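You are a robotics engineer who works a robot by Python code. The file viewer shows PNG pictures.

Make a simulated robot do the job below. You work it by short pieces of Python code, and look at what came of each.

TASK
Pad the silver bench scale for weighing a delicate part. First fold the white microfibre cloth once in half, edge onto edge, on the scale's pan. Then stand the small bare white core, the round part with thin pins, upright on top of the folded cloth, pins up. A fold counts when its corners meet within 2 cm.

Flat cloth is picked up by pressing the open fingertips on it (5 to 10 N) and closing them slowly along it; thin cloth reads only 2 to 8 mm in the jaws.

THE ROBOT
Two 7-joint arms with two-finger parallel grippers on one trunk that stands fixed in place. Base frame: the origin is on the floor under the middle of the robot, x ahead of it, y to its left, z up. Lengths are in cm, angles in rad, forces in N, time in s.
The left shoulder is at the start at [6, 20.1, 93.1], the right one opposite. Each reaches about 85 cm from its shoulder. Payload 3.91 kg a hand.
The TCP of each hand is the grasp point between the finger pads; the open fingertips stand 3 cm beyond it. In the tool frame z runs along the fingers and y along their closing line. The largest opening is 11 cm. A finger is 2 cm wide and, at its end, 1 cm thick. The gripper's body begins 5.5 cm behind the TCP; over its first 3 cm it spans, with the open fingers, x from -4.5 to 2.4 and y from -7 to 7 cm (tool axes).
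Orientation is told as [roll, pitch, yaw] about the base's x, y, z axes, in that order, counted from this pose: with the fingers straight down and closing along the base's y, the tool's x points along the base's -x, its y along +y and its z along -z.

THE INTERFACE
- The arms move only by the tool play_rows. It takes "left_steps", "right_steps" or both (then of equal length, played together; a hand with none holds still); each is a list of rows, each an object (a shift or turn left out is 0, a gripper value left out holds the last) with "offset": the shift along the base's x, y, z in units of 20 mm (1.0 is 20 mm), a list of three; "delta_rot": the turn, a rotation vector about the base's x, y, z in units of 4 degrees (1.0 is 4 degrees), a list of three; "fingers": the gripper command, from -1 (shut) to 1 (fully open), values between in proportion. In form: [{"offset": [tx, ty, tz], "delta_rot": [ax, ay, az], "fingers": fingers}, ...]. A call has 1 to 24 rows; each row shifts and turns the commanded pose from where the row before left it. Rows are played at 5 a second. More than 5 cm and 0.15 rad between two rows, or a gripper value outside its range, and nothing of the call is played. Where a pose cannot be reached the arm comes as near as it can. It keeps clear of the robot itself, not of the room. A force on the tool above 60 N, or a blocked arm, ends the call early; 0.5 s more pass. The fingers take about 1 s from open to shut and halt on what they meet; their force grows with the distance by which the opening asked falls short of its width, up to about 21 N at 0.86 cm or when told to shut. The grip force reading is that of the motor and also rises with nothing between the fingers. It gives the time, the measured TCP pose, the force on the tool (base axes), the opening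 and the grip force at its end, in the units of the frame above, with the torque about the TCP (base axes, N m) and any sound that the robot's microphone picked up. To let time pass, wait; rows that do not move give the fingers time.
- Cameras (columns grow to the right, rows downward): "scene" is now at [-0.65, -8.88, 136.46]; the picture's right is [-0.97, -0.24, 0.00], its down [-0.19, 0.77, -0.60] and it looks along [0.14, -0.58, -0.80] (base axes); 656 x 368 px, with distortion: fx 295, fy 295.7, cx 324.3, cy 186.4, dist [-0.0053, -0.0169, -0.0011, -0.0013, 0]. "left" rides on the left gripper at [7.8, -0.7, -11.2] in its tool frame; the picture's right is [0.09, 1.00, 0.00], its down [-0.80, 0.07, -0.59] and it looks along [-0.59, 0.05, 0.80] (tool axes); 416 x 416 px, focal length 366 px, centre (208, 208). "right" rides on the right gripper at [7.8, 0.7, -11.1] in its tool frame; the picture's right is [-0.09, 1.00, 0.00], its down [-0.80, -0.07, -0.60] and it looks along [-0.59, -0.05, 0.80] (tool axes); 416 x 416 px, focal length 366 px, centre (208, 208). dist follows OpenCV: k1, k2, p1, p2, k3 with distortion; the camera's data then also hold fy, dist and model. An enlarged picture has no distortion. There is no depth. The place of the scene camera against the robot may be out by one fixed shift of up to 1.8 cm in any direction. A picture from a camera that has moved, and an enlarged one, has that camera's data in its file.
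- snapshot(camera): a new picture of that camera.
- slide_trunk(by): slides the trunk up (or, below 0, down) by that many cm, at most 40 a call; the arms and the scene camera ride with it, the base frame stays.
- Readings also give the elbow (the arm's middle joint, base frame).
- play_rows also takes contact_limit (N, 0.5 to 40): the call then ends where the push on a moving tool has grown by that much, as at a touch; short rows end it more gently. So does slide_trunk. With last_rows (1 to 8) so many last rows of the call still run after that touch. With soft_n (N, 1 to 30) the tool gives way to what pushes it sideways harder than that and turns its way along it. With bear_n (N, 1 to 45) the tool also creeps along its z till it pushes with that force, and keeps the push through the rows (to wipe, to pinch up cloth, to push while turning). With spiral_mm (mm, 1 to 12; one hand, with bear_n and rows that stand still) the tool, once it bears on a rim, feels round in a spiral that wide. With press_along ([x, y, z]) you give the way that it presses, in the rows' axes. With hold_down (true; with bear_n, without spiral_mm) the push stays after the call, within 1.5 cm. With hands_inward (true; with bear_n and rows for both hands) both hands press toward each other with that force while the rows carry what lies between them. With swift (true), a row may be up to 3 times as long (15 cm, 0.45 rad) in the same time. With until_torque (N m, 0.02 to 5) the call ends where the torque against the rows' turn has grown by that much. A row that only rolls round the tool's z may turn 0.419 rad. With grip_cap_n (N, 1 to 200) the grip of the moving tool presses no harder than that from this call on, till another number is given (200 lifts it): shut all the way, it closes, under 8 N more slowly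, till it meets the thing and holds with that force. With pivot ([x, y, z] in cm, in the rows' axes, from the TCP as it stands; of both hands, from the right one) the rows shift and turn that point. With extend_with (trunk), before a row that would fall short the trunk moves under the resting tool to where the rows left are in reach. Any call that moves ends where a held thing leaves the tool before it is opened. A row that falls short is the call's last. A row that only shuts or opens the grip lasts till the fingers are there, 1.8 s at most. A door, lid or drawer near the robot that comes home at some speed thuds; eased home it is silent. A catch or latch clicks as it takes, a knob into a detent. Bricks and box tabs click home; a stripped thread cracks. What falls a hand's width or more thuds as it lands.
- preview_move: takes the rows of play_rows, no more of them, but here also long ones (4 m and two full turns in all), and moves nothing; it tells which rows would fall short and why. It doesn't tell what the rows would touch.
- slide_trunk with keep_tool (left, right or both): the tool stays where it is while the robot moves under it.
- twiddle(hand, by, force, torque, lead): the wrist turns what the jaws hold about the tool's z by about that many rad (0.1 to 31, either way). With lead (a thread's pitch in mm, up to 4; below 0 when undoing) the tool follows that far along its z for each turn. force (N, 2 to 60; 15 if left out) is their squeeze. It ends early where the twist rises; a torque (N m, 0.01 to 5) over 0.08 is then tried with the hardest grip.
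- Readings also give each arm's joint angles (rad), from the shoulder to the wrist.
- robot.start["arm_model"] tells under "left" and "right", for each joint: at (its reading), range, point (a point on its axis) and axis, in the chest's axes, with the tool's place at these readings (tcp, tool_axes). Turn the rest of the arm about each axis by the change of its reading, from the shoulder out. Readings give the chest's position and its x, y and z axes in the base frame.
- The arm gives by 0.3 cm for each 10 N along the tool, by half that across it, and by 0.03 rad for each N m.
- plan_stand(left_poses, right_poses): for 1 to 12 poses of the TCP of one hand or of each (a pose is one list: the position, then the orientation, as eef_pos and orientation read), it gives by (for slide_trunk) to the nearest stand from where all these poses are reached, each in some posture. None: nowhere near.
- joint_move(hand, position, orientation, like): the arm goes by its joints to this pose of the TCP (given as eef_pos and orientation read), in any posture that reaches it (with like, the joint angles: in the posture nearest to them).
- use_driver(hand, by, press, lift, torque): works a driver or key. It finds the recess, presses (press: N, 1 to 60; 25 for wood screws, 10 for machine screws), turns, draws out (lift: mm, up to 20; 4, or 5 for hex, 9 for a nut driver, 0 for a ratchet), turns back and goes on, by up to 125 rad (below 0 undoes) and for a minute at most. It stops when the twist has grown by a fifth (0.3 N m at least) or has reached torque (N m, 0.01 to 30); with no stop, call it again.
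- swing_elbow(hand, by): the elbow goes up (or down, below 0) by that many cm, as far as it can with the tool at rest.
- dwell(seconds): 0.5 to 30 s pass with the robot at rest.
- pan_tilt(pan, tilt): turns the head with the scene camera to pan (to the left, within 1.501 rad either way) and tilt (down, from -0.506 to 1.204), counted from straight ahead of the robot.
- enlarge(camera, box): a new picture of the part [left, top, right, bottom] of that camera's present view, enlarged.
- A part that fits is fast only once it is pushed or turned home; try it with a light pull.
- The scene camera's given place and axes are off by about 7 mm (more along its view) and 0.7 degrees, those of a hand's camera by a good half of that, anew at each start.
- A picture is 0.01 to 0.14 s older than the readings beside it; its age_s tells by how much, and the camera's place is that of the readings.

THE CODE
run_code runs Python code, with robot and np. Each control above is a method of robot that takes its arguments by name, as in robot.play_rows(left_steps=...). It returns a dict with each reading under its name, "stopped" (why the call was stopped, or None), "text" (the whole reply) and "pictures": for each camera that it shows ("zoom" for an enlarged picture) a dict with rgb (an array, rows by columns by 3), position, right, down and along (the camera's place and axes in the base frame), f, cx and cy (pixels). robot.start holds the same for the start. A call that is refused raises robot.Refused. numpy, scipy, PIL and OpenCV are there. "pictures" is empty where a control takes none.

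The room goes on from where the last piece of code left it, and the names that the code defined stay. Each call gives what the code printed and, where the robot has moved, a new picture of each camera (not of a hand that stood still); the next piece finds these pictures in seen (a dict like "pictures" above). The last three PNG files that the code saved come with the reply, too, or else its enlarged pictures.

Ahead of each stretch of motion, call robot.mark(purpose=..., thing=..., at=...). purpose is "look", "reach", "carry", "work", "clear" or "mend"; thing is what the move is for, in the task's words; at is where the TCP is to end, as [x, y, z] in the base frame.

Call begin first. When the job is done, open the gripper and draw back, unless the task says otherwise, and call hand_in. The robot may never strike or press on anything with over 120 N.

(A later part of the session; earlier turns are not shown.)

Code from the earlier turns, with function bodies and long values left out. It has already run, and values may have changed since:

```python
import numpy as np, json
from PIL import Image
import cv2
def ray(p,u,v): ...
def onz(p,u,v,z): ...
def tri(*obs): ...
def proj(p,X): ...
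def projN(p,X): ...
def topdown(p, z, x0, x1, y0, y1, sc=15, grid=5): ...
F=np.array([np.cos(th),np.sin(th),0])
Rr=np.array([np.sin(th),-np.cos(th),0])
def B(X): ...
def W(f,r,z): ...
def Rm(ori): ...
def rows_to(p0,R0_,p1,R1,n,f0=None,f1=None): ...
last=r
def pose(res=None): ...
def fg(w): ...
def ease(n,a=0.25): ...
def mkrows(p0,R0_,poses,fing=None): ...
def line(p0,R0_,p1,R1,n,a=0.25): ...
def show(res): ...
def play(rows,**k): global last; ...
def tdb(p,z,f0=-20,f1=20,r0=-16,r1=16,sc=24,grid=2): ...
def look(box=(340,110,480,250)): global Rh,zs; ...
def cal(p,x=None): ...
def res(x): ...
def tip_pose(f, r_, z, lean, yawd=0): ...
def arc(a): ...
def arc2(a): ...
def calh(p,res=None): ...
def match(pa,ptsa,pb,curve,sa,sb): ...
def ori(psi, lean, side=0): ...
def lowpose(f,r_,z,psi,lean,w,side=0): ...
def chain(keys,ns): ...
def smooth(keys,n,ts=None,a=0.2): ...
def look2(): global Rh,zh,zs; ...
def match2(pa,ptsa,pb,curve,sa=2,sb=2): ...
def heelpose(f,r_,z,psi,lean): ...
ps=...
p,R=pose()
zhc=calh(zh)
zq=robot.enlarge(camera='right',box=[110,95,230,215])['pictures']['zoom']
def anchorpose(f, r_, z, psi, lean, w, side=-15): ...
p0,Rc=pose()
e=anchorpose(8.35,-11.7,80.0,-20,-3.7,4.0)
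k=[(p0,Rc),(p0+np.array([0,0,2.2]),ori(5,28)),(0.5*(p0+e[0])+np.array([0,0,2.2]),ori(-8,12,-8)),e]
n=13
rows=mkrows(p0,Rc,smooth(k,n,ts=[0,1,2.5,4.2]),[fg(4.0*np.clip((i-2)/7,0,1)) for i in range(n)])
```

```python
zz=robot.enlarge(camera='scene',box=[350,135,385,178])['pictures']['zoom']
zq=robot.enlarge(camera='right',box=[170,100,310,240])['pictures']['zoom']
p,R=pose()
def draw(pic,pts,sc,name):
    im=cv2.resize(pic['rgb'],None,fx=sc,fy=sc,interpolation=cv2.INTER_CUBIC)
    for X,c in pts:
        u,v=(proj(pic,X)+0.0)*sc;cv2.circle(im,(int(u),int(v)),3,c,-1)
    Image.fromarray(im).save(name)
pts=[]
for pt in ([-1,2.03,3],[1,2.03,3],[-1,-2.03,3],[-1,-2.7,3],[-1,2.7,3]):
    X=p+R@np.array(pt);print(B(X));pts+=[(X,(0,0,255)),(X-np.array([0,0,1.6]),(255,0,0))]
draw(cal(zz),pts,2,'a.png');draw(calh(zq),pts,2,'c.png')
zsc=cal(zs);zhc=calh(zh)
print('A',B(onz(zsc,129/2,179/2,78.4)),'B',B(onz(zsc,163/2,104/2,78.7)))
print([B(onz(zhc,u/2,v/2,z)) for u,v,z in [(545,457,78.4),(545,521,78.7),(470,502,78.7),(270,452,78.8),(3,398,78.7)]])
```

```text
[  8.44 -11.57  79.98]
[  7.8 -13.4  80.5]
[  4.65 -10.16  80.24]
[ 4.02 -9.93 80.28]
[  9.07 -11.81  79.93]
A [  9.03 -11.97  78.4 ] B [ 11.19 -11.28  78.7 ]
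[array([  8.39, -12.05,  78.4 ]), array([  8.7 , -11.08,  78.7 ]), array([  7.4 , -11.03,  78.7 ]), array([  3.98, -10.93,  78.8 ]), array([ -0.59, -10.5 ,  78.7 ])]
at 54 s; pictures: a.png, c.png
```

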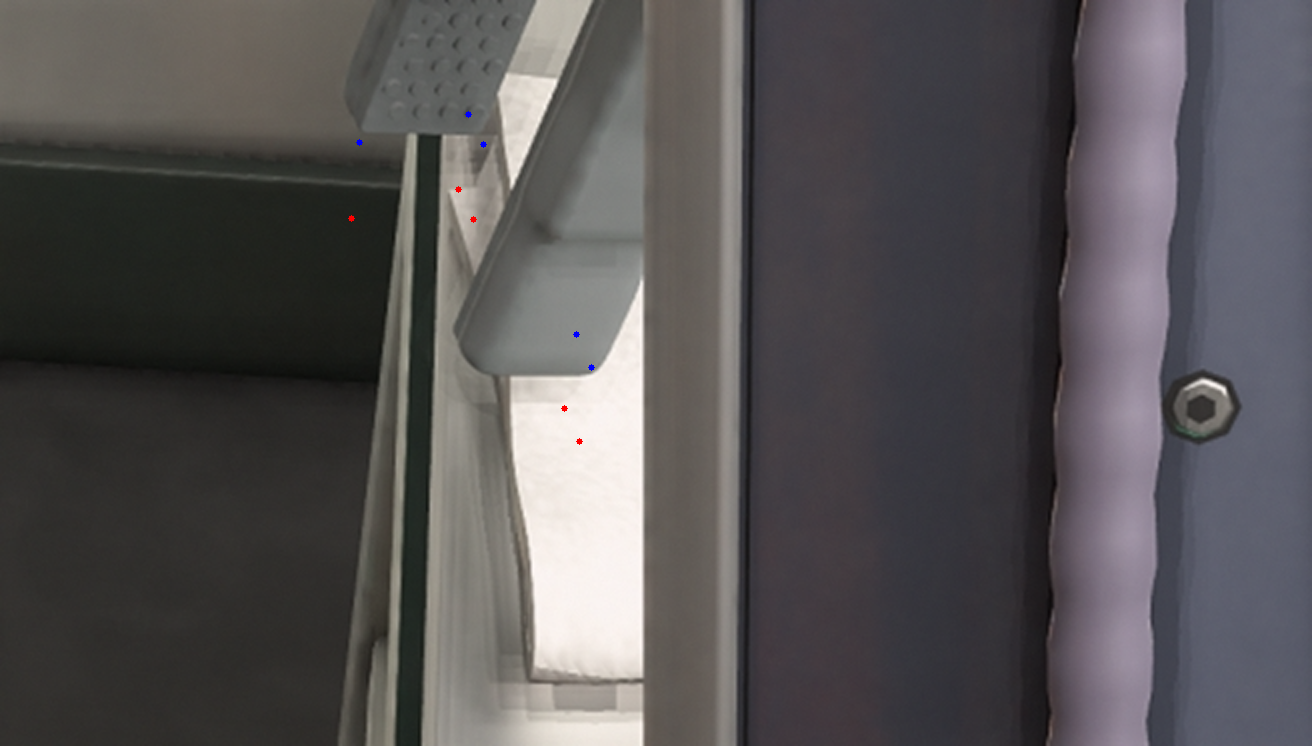

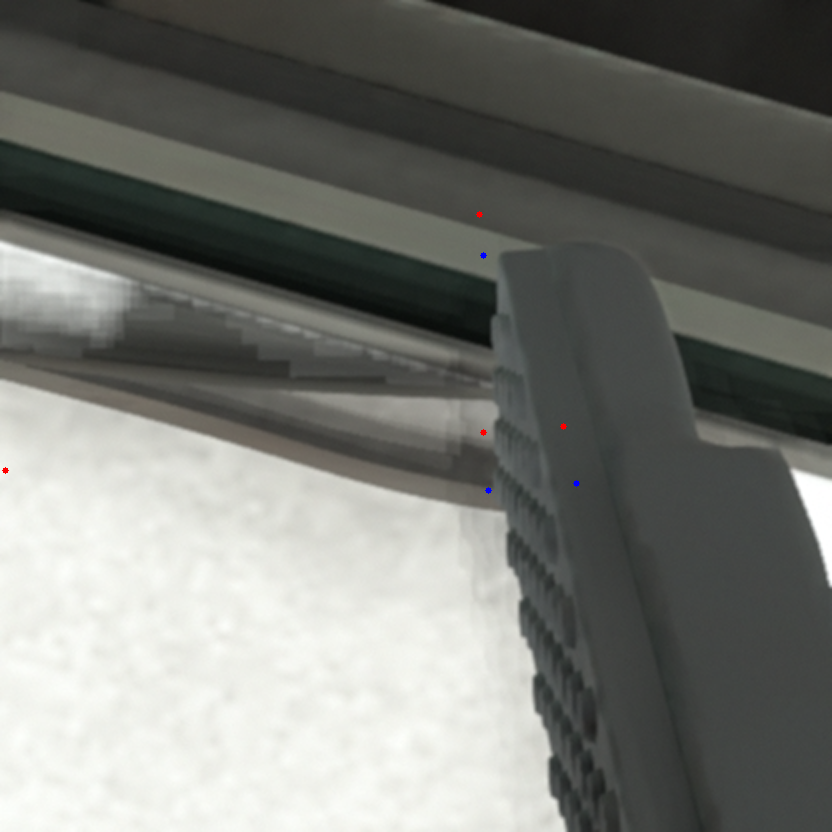

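```python
p0,Rc=pose()
ps=[anchorpose(8.2,-11.55,z,-20,-3.7,4.0) for z in (79.5,79.0,78.7,78.5,78.3,78.1,77.95)]
play(mkrows(p0,Rc,ps),contact_limit=3.5)
p0,Rc=pose()
a0=B(p0+Rc@np.array([-1,2.03,3]));print('anchor',a0,'rear',B(p0+Rc@np.array([-1,-2.03,3])))
look2()
```

```text
stopped None | t 56.0 | bench [  6.44 -11.21  81.48] pos [36.52, -43.78, 81.48] ori [-0.071, 0.257, -2.042] F [0.5, -1.1, 2.5] T [-0.03, 0.01, 0.02] w 3.96 ff 0.1
 q [-0.045, 0.471, -0.983, 1.744, 0.431, 1.052, 0.958] elbow [21.42, -29.75, 121.43] chest [0.15, -0.03, 93.11]
  > right joints allow a turn about the tool's z of: [2.618, -4.363]
anchor [  8.21 -11.63  78.19] rear [  4.4  -10.26  78.47]
at 56 s; pictures: scene, right, a.png, c.png
```

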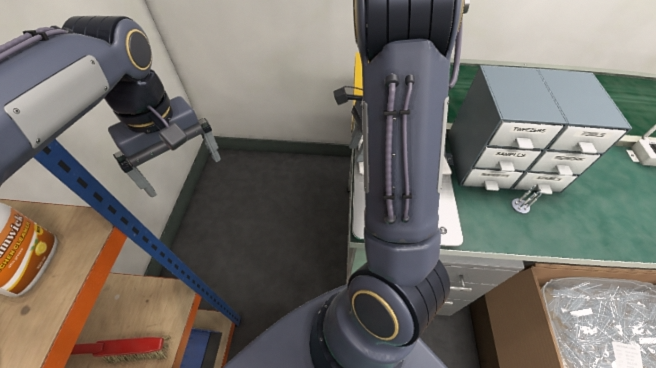

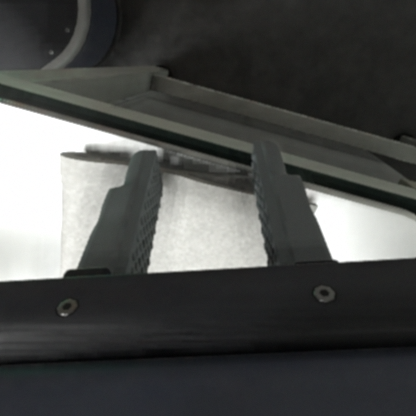

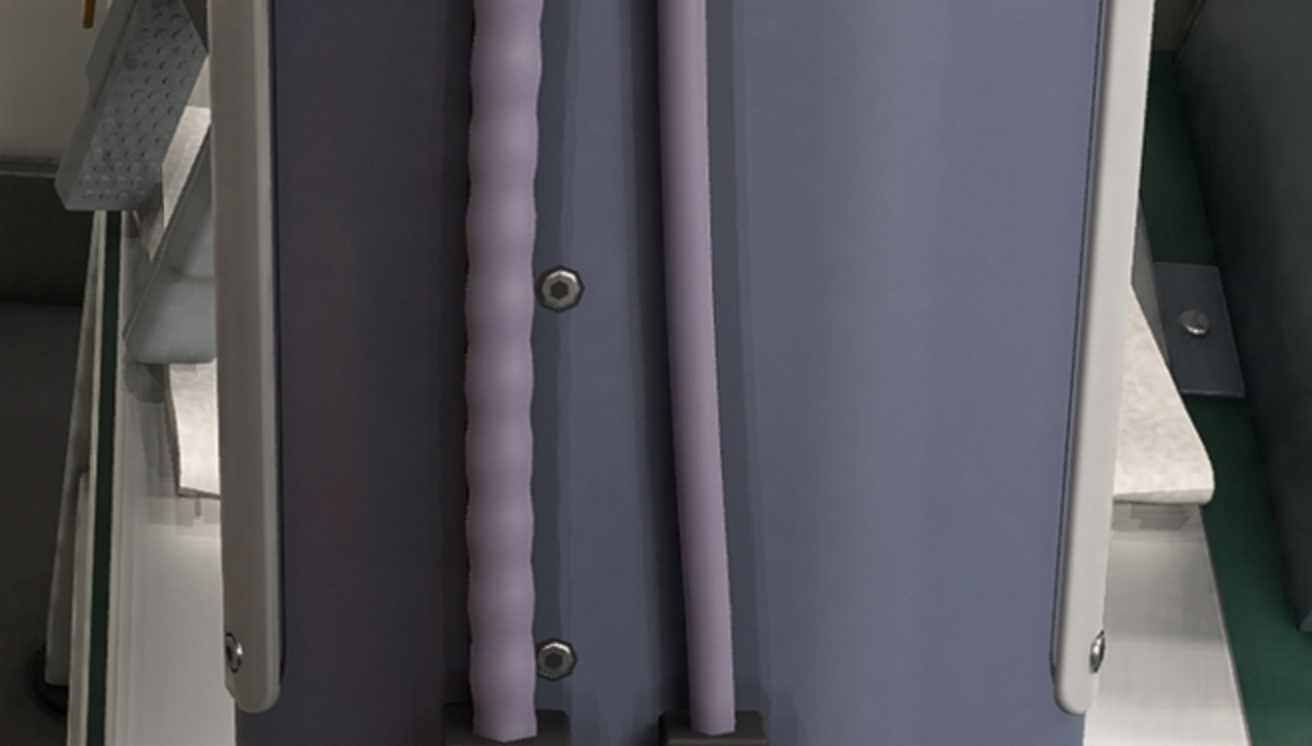

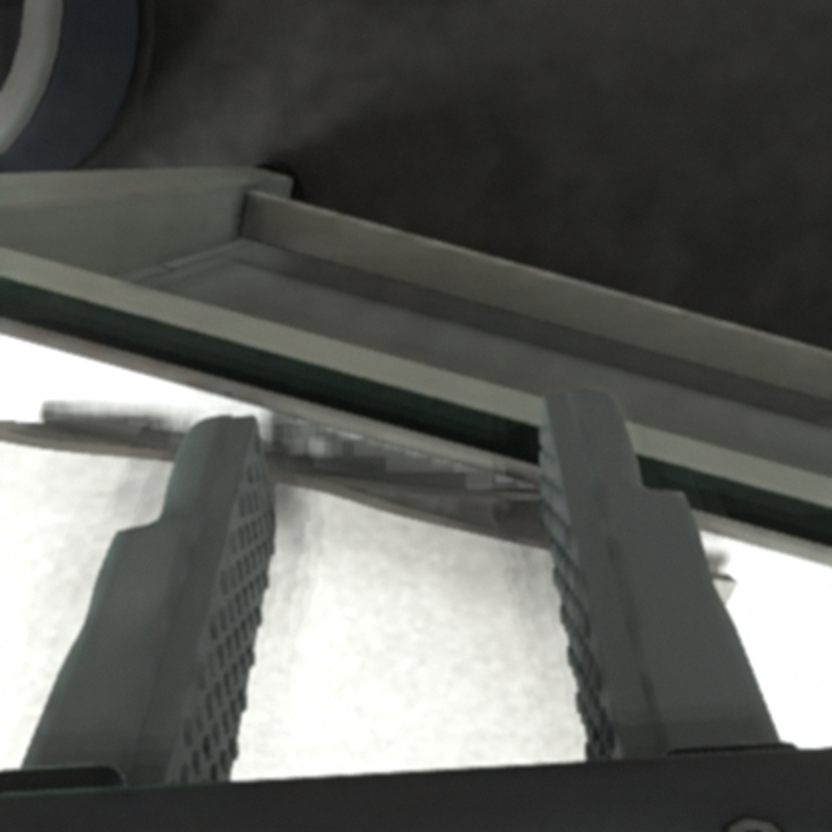

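```python
k0=anchorpose(8.2,-11.55,78,-20,-3.7,4.0)
ws=[4.0,4.0,4.0,4.36,4.72,5.08,5.44,5.44,5.44]
wa=[4.0,4.0,4.0,4.18,4.54,4.9,5.26,5.44,5.44]
ps=[anchorpose(8.2,-11.55,78,-20+5*(w-4)/1.44,-3.7+0.8*(w-4)/1.44,w) for w in wa]
robot.mark(purpose='mend',thing='white microfibre cloth',at=list(ps[-1][0]))
fi=[None]*3+[fg(w) for w in ws[3:]]
play(mkrows(*k0,ps,fi),bear_n=5,press_along=[0,0,-1])
p0,Rc=pose();w=last['right_width']
print('anchor',B(p0+Rc@np.array([-1,w/2,3])),'rear',B(p0+Rc@np.array([-1,-w/2,3])))
look2()
```

```text
stopped None | t 58.2 | bench [  5.67 -11.05  81.25] pos [35.87, -43.34, 81.25] ori [-0.054, 0.261, -2.124] F [1.3, -0.3, 4.9] T [0.01, 0.02, 0.04] w 5.44 ff 0.2
 q [-0.072, 0.44, -1.005, 1.799, 0.447, 1.0, 1.012] elbow [20.34, -29.77, 122.18] chest [0.14, -0.01, 93.11]
  > right joints allow a turn about the tool's z of: [2.443, -4.363]
anchor [  8.19 -11.52  77.96] rear [  2.93 -10.13  78.24]
at 58 s; pictures: scene, right, a.png, c.png
```

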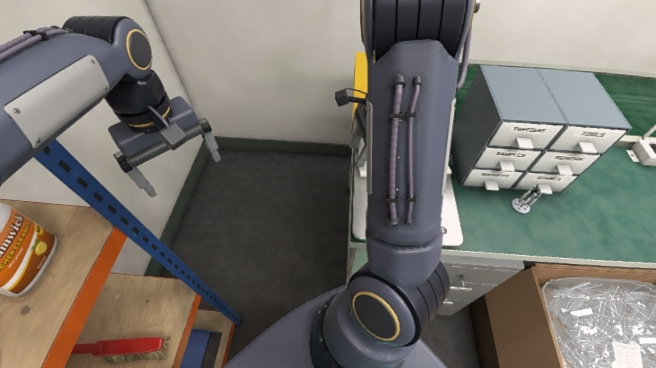

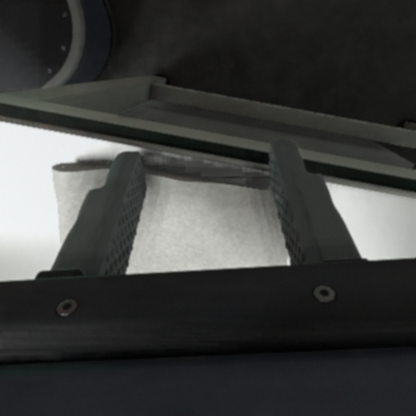

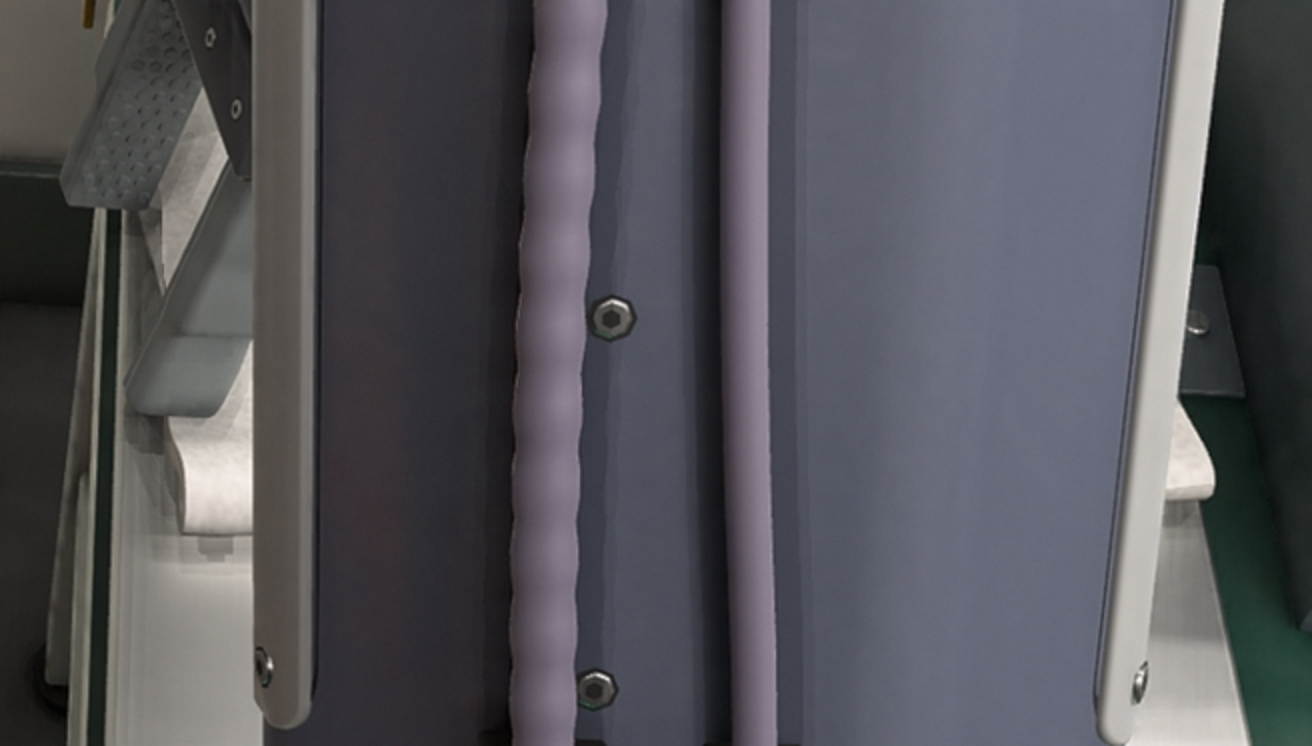

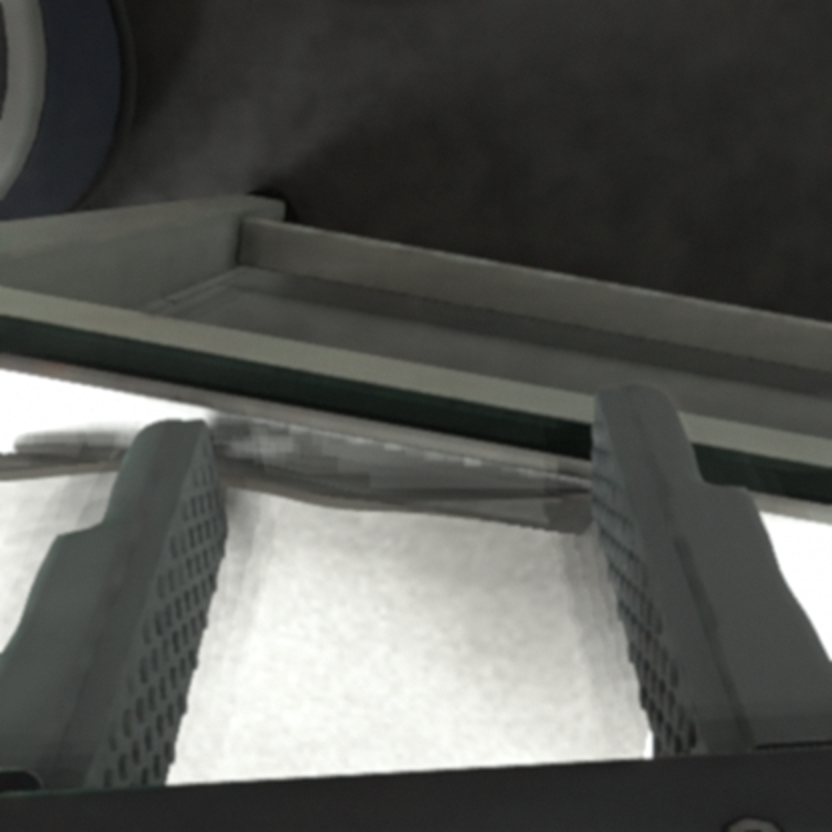

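```python
zhc=calh(zh);print('L2 edge',B(onz(zhc,645/2,740/2,78.7)),'fold',B(onz(cal(zs),185/2,533/2,78.4)))
p0,Rc=pose()
e=(W(2.5,-6,90),ori(-40,0,0))
k=[(p0,Rc),(p0+np.array([0,0,2.5]),Rc),e]
robot.mark(purpose='clear',thing='white microfibre cloth',at=list(e[0]))
play(mkrows(p0,Rc,smooth(k,10,ts=[0,1.2,4])))
look2()
```

```text
L2 edge [ 9.88 -8.08 78.7 ] fold [ -1.07 -10.42  78.4 ]
stopped None | t 60.6 | bench [ 2.56 -6.09 89.7 ] pos [30.15, -44.58, 89.7] ori [-0.003, 0.0, -1.669] F [0.5, 0.8, -0.4] T [-0.01, -0.02, -0.02] w 5.49 ff 0.2
 q [-0.606, -0.037, -1.19, 1.885, -0.367, 1.1, 1.222] elbow [4.9, -32.36, 124.51] chest [0.13, -0.04, 93.11]
  > right joints allow a turn about the tool's z of: [1.745, -4.887]
at 61 s; pictures: scene, right, a.png, c.png
```

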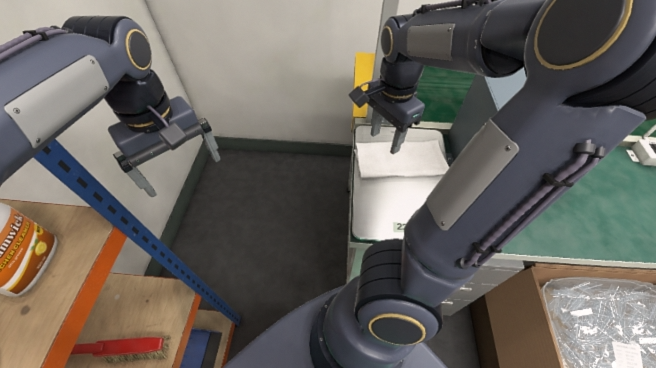

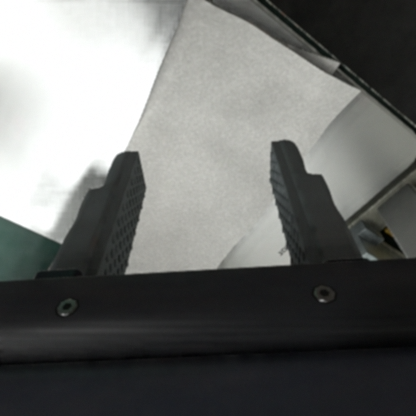

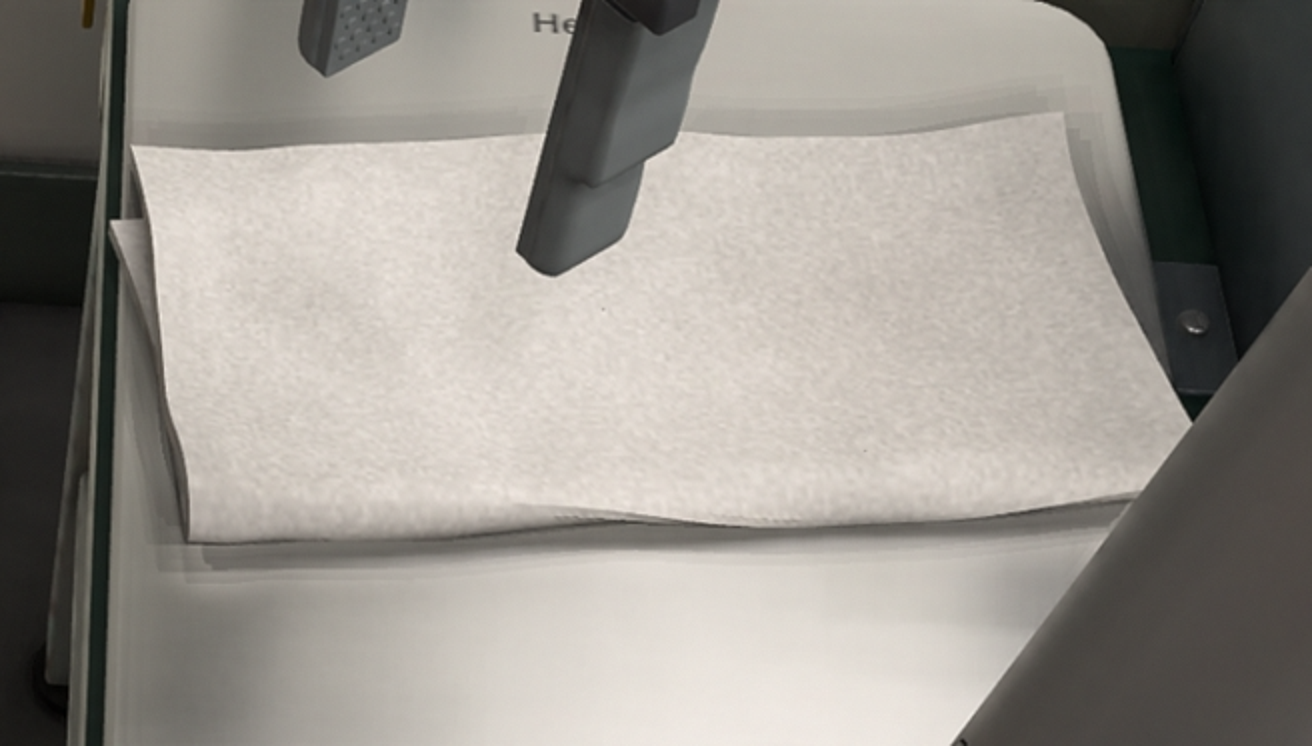

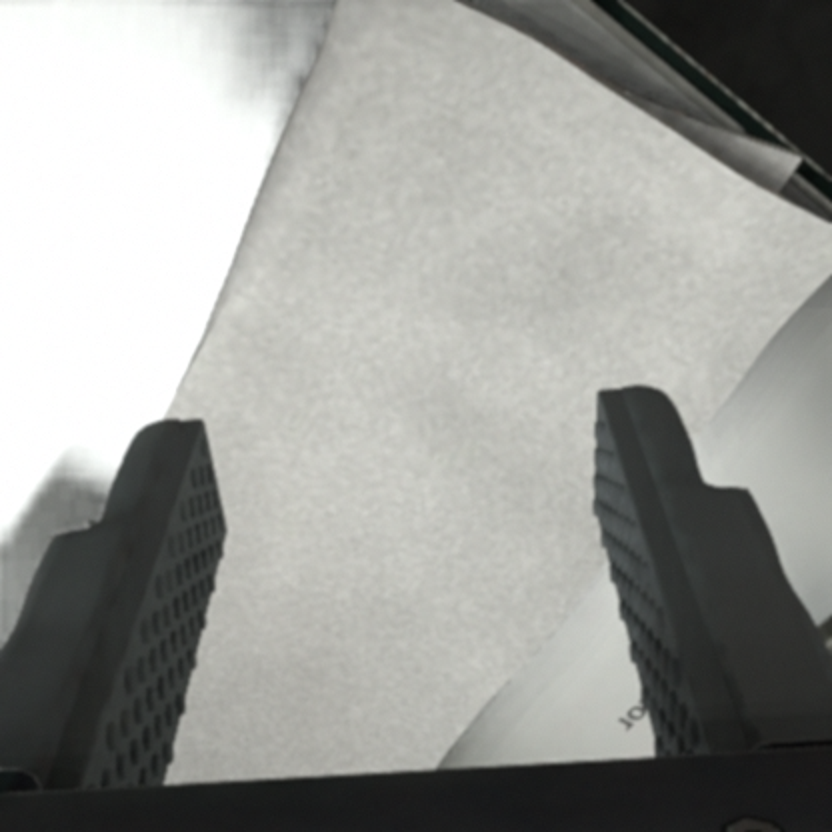

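```python
zsc=cal(zs);Rhc=calh(Rh)
XA,e=tri((zsc,109/2,220/2),(Rhc,340,63.5));print('A',B(XA),e)
XB,e=tri((zsc,132/2,145/2),(Rhc,361,91));print('B',B(XB),e,np.linalg.norm(XA-XB))
print('A',B(onz(zsc,109/2,220/2,78.4)),'B',B(onz(zsc,132/2,145/2,78.7)),'C',B(onz(zsc,1063/2,112/2,78.7)))
za=robot.enlarge(camera='scene',box=[355,160,405,190])['pictures']['zoom']
zb=robot.enlarge(camera='scene',box=[400,160,450,190])['pictures']['zoom']
Image.fromarray(np.vstack([cv2.resize(x['rgb'],(1312,746),interpolation=cv2.INTER_CUBIC)[150:620] for x in (za,zb)])).save('a.png')
Image.fromarray(np.hstack([tdb(zsc,78.7,-8,18,-14,14,28),tdb(Rhc,78.7,-8,18,-14,14,28)])).save('c.png')
```

```text
A [  7.89 -12.26  78.19] [0.09, 0.09]
B [ 10.1  -11.85  78.4 ] [0.07, 0.07] 2.2548473901832486
A [  7.71 -12.36  78.4 ] B [  9.81 -11.94  78.7 ] C [12.95  9.53 78.7 ]
at 61 s; pictures: a.png, c.png
```

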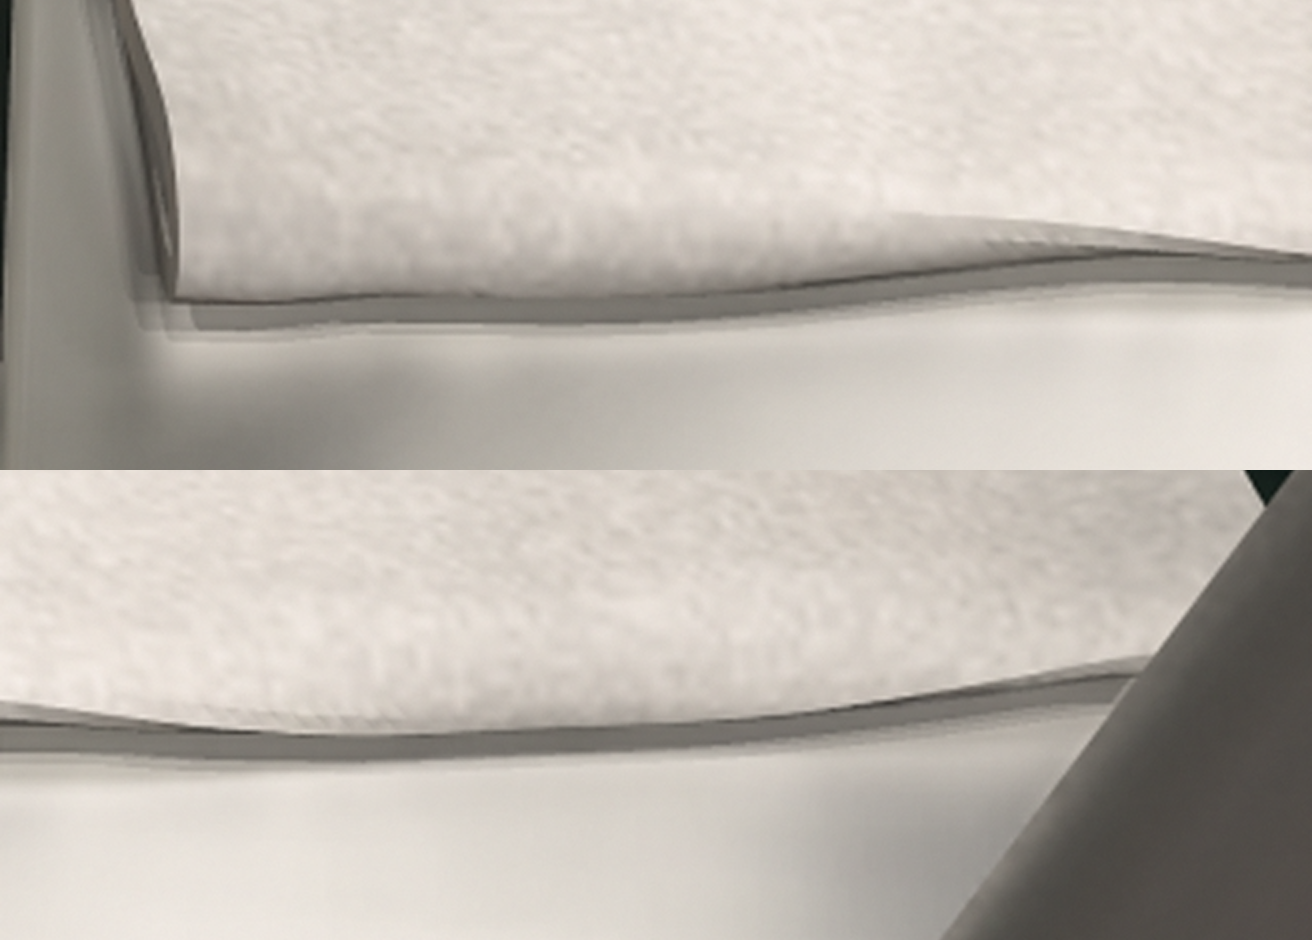

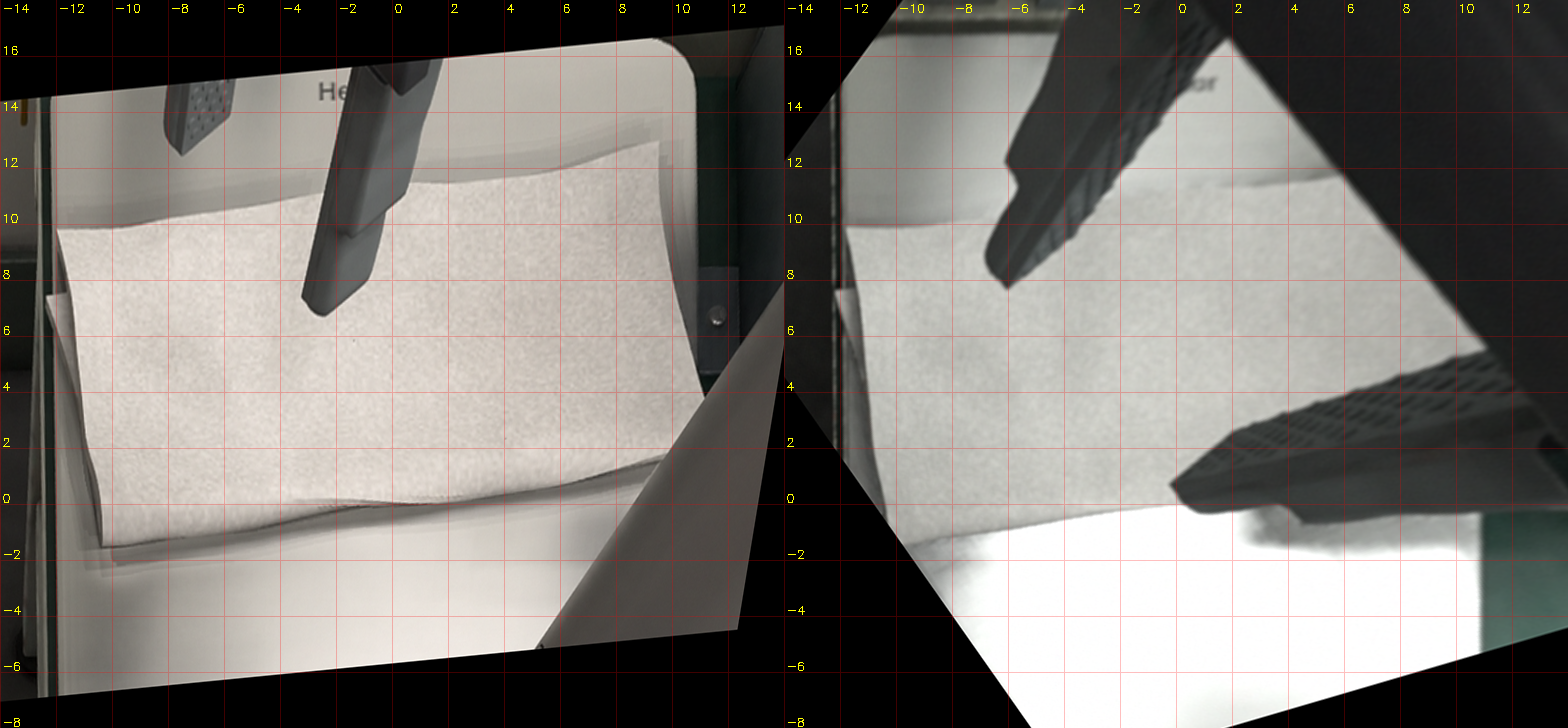

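```python
def tippose(f,r_,z,psi,lean=0,side=0):
    R=ori(psi,lean,side);return W(f,r_,z)-3*R[:,2],R
p0,Rc=pose()
e=tippose(0.7,-1.6,80.0,-98.5)
k=[(p0,Rc),tippose(1.2,-2.5,83,-85),e]
robot.mark(purpose='mend',thing='white microfibre cloth',at=list(tippose(-1.2,-1.3,78.6,-98.5)[0]))
n=12
rows=mkrows(p0,Rc,smooth(k,n,ts=[0,3,4.3]),[fg(5.44+(2.2-5.44)*min(1,(i+1)/8)) for i in range(n)])
play(rows)
look2()
```

```text
stopped None | t 63.4 | bench [ 0.5  -1.53 83.23] pos [25.44, -46.29, 83.23] ori [0.008, 0.002, -0.65] F [0.1, 0.1, 0.1] T [0.01, -0.01, 0.01] w 2.18 ff 0.0
 q [-0.939, -0.244, -1.595, 2.035, -0.632, 0.96, 0.3] elbow [1.21, -37.51, 121.47] chest [0.11, -0.05, 93.07]
  > right joints allow a turn about the tool's z of: [2.967, -3.84]
at 63 s; pictures: scene, right, a.png, c.png
```

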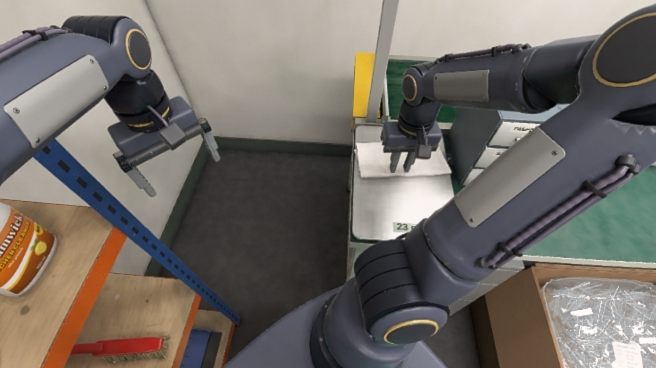

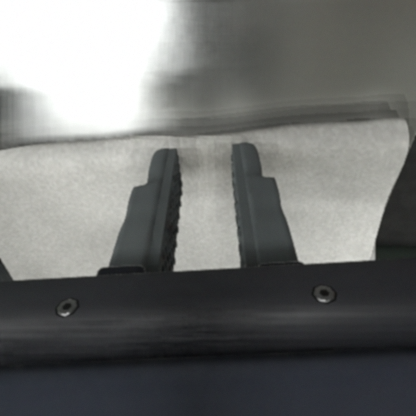

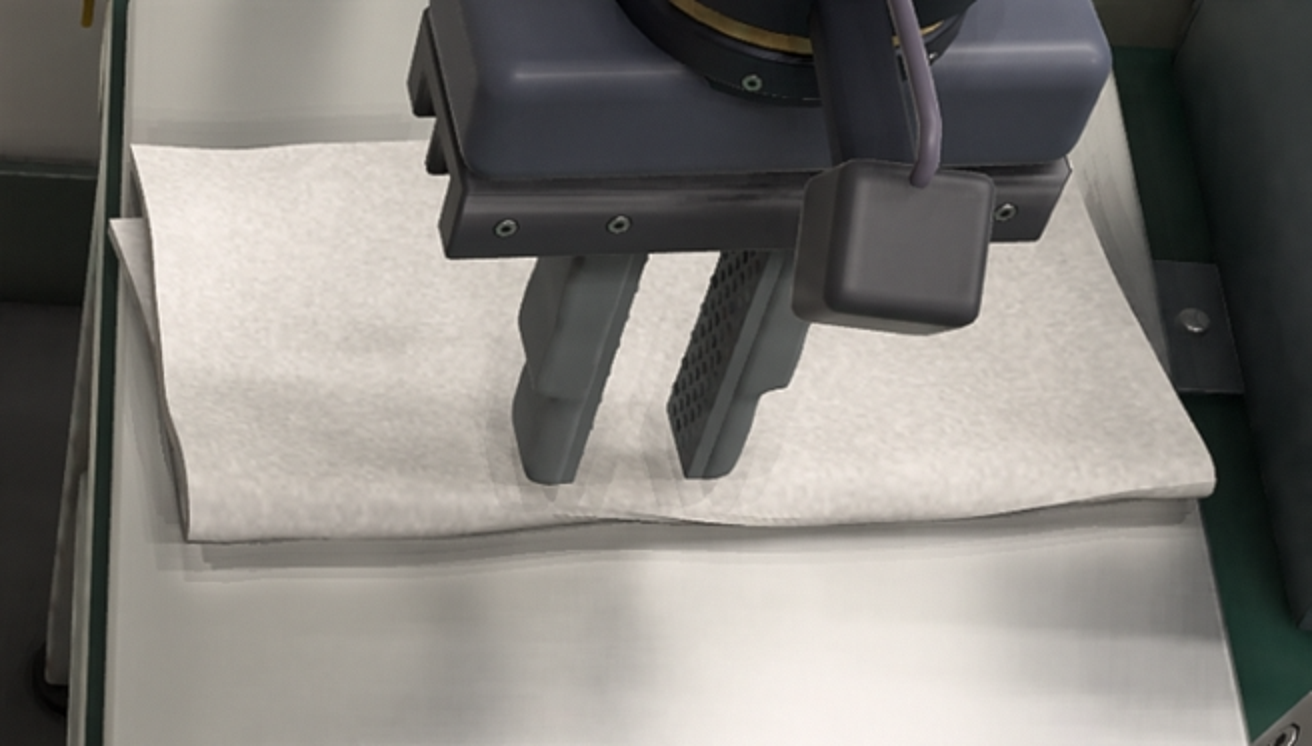

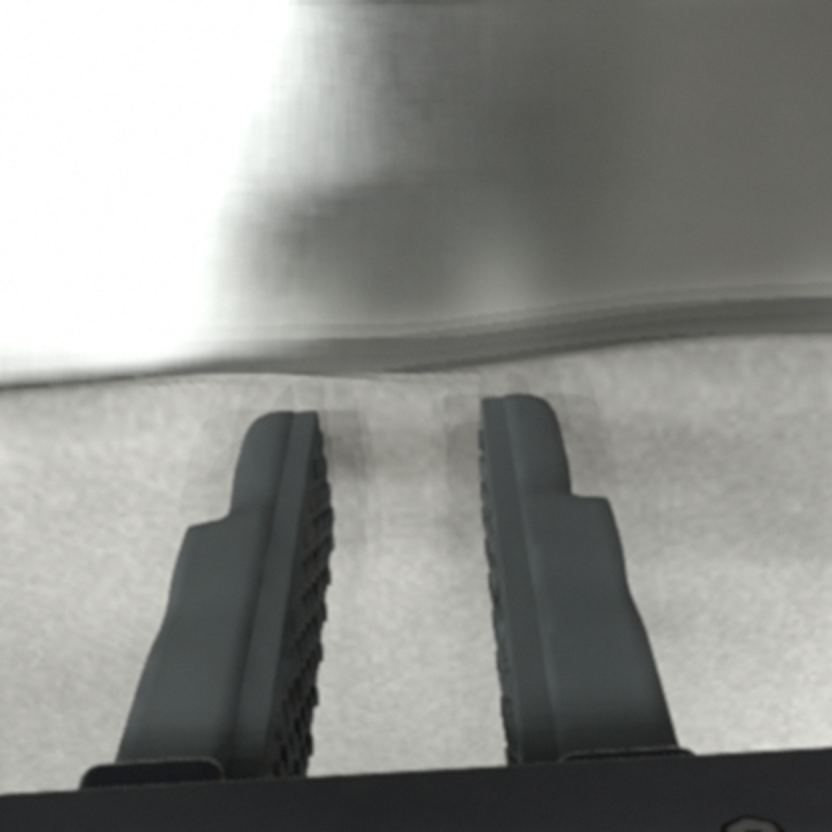

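```python
p0,Rc=pose()
path=[(0.6,79.8),(0.55,79.5),(0.3,79.33),(0.0,79.18),(-0.3,79.03),(-0.6,78.88),(-0.85,78.72),(-0.95,78.55)]
ps=[tippose(f,-1.53+(0.6-f)*0.148,z,-98.5) for f,z in path]
play(mkrows(p0,Rc,ps),contact_limit=7)
look2()
```

```text
stopped None | t 65.3 | bench [-0.95 -1.23 81.48] pos [24.22, -45.46, 81.48] ori [0.002, 0.001, -0.653] F [0.3, -0.8, 1.2] T [-0.03, -0.03, 0.02] w 2.18 ff 0.1
 q [-0.935, -0.239, -1.625, 2.101, -0.663, 0.894, 0.325] elbow [1.2, -37.65, 121.75] chest [0.11, -0.05, 93.07]
  > right joints allow a turn about the tool's z of: [2.793, -3.84]
at 65 s; pictures: scene, right, a.png, c.png
```

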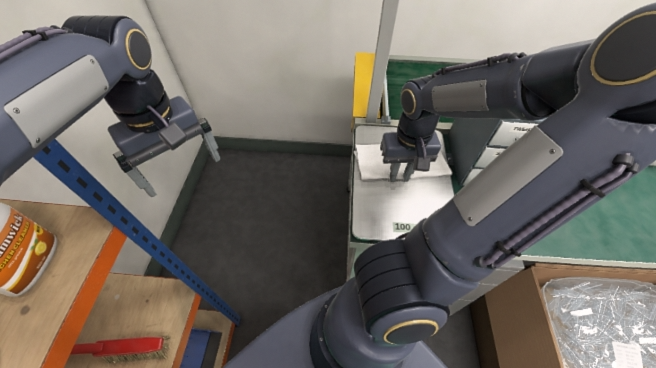

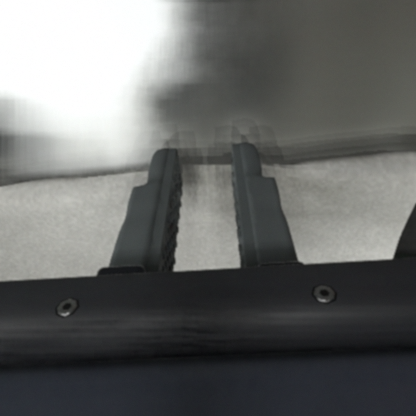

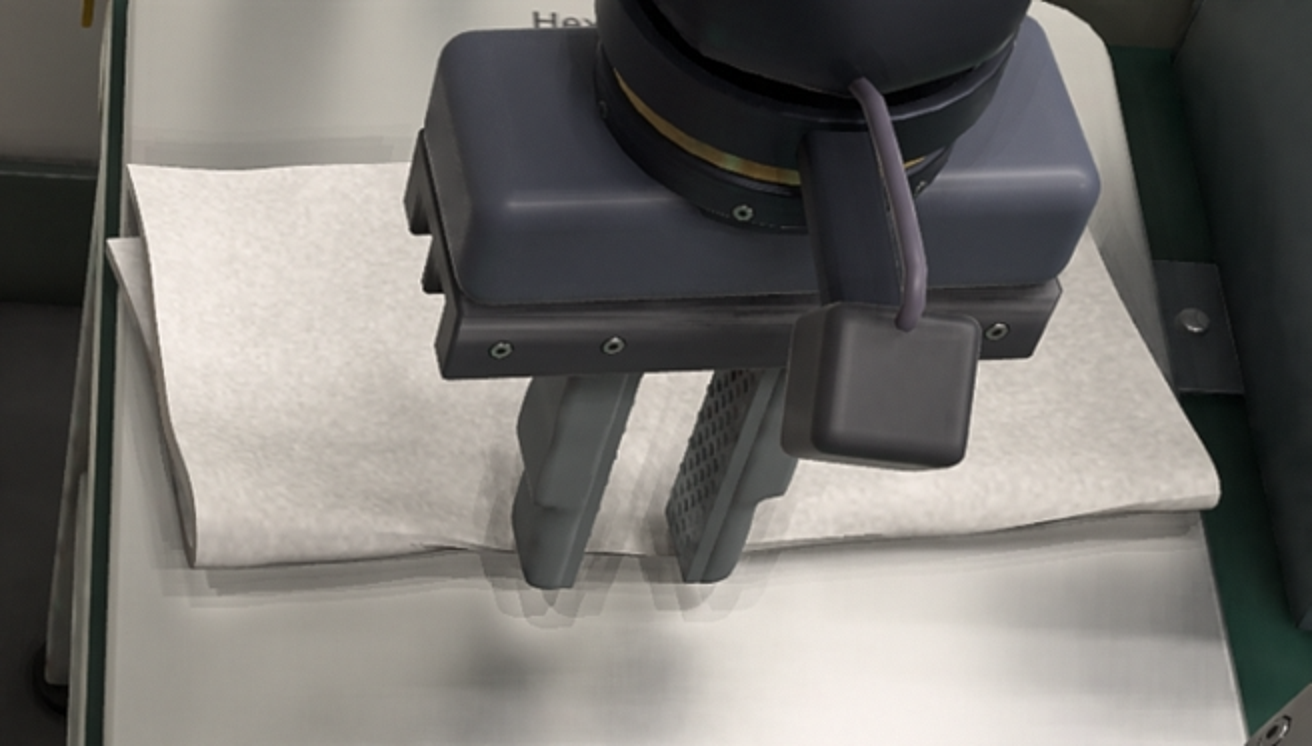

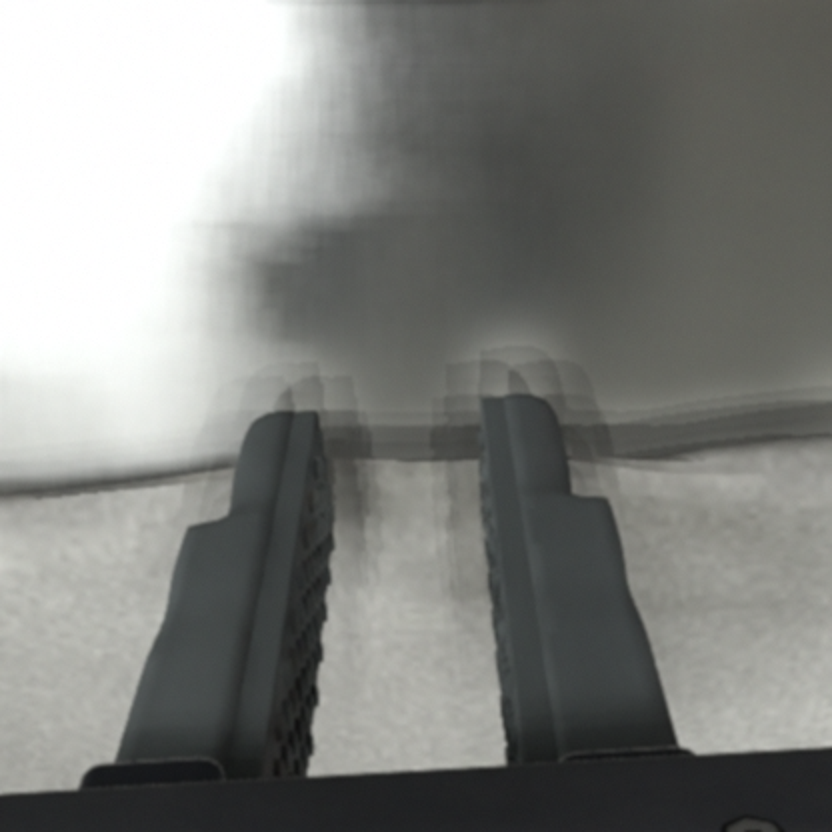

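```python
za=robot.enlarge(camera='scene',box=[352,165,384,186])['pictures']['zoom']
zb=robot.enlarge(camera='scene',box=[430,160,462,181])['pictures']['zoom']
zd=robot.enlarge(camera='right',box=[250,110,416,230])['pictures']['zoom']
Image.fromarray(za['rgb']).resize((1312,746),Image.BICUBIC).save('a.png')
Image.fromarray(zb['rgb']).resize((1312,746),Image.BICUBIC).save('b.png')
Image.fromarray(zd['rgb']).resize((832,832),Image.BICUBIC).save('c.png')
zsc=cal(zs)
print(B(onz(zsc,106/2,239/2,78.4)),B(onz(zsc,128/2,164/2,78.7)),B(onz(zsc,195/2,566/2,78.4)),B(onz(zsc,1219/2,500/2,78.4)))
```

```text
[  7.09 -12.39  78.4 ] [  9.17 -11.99  78.7 ] [ -1.96 -10.15  78.4 ] [ 1.92 11.56 78.4 ]
at 65 s; pictures: a.png, b.png, c.png
```

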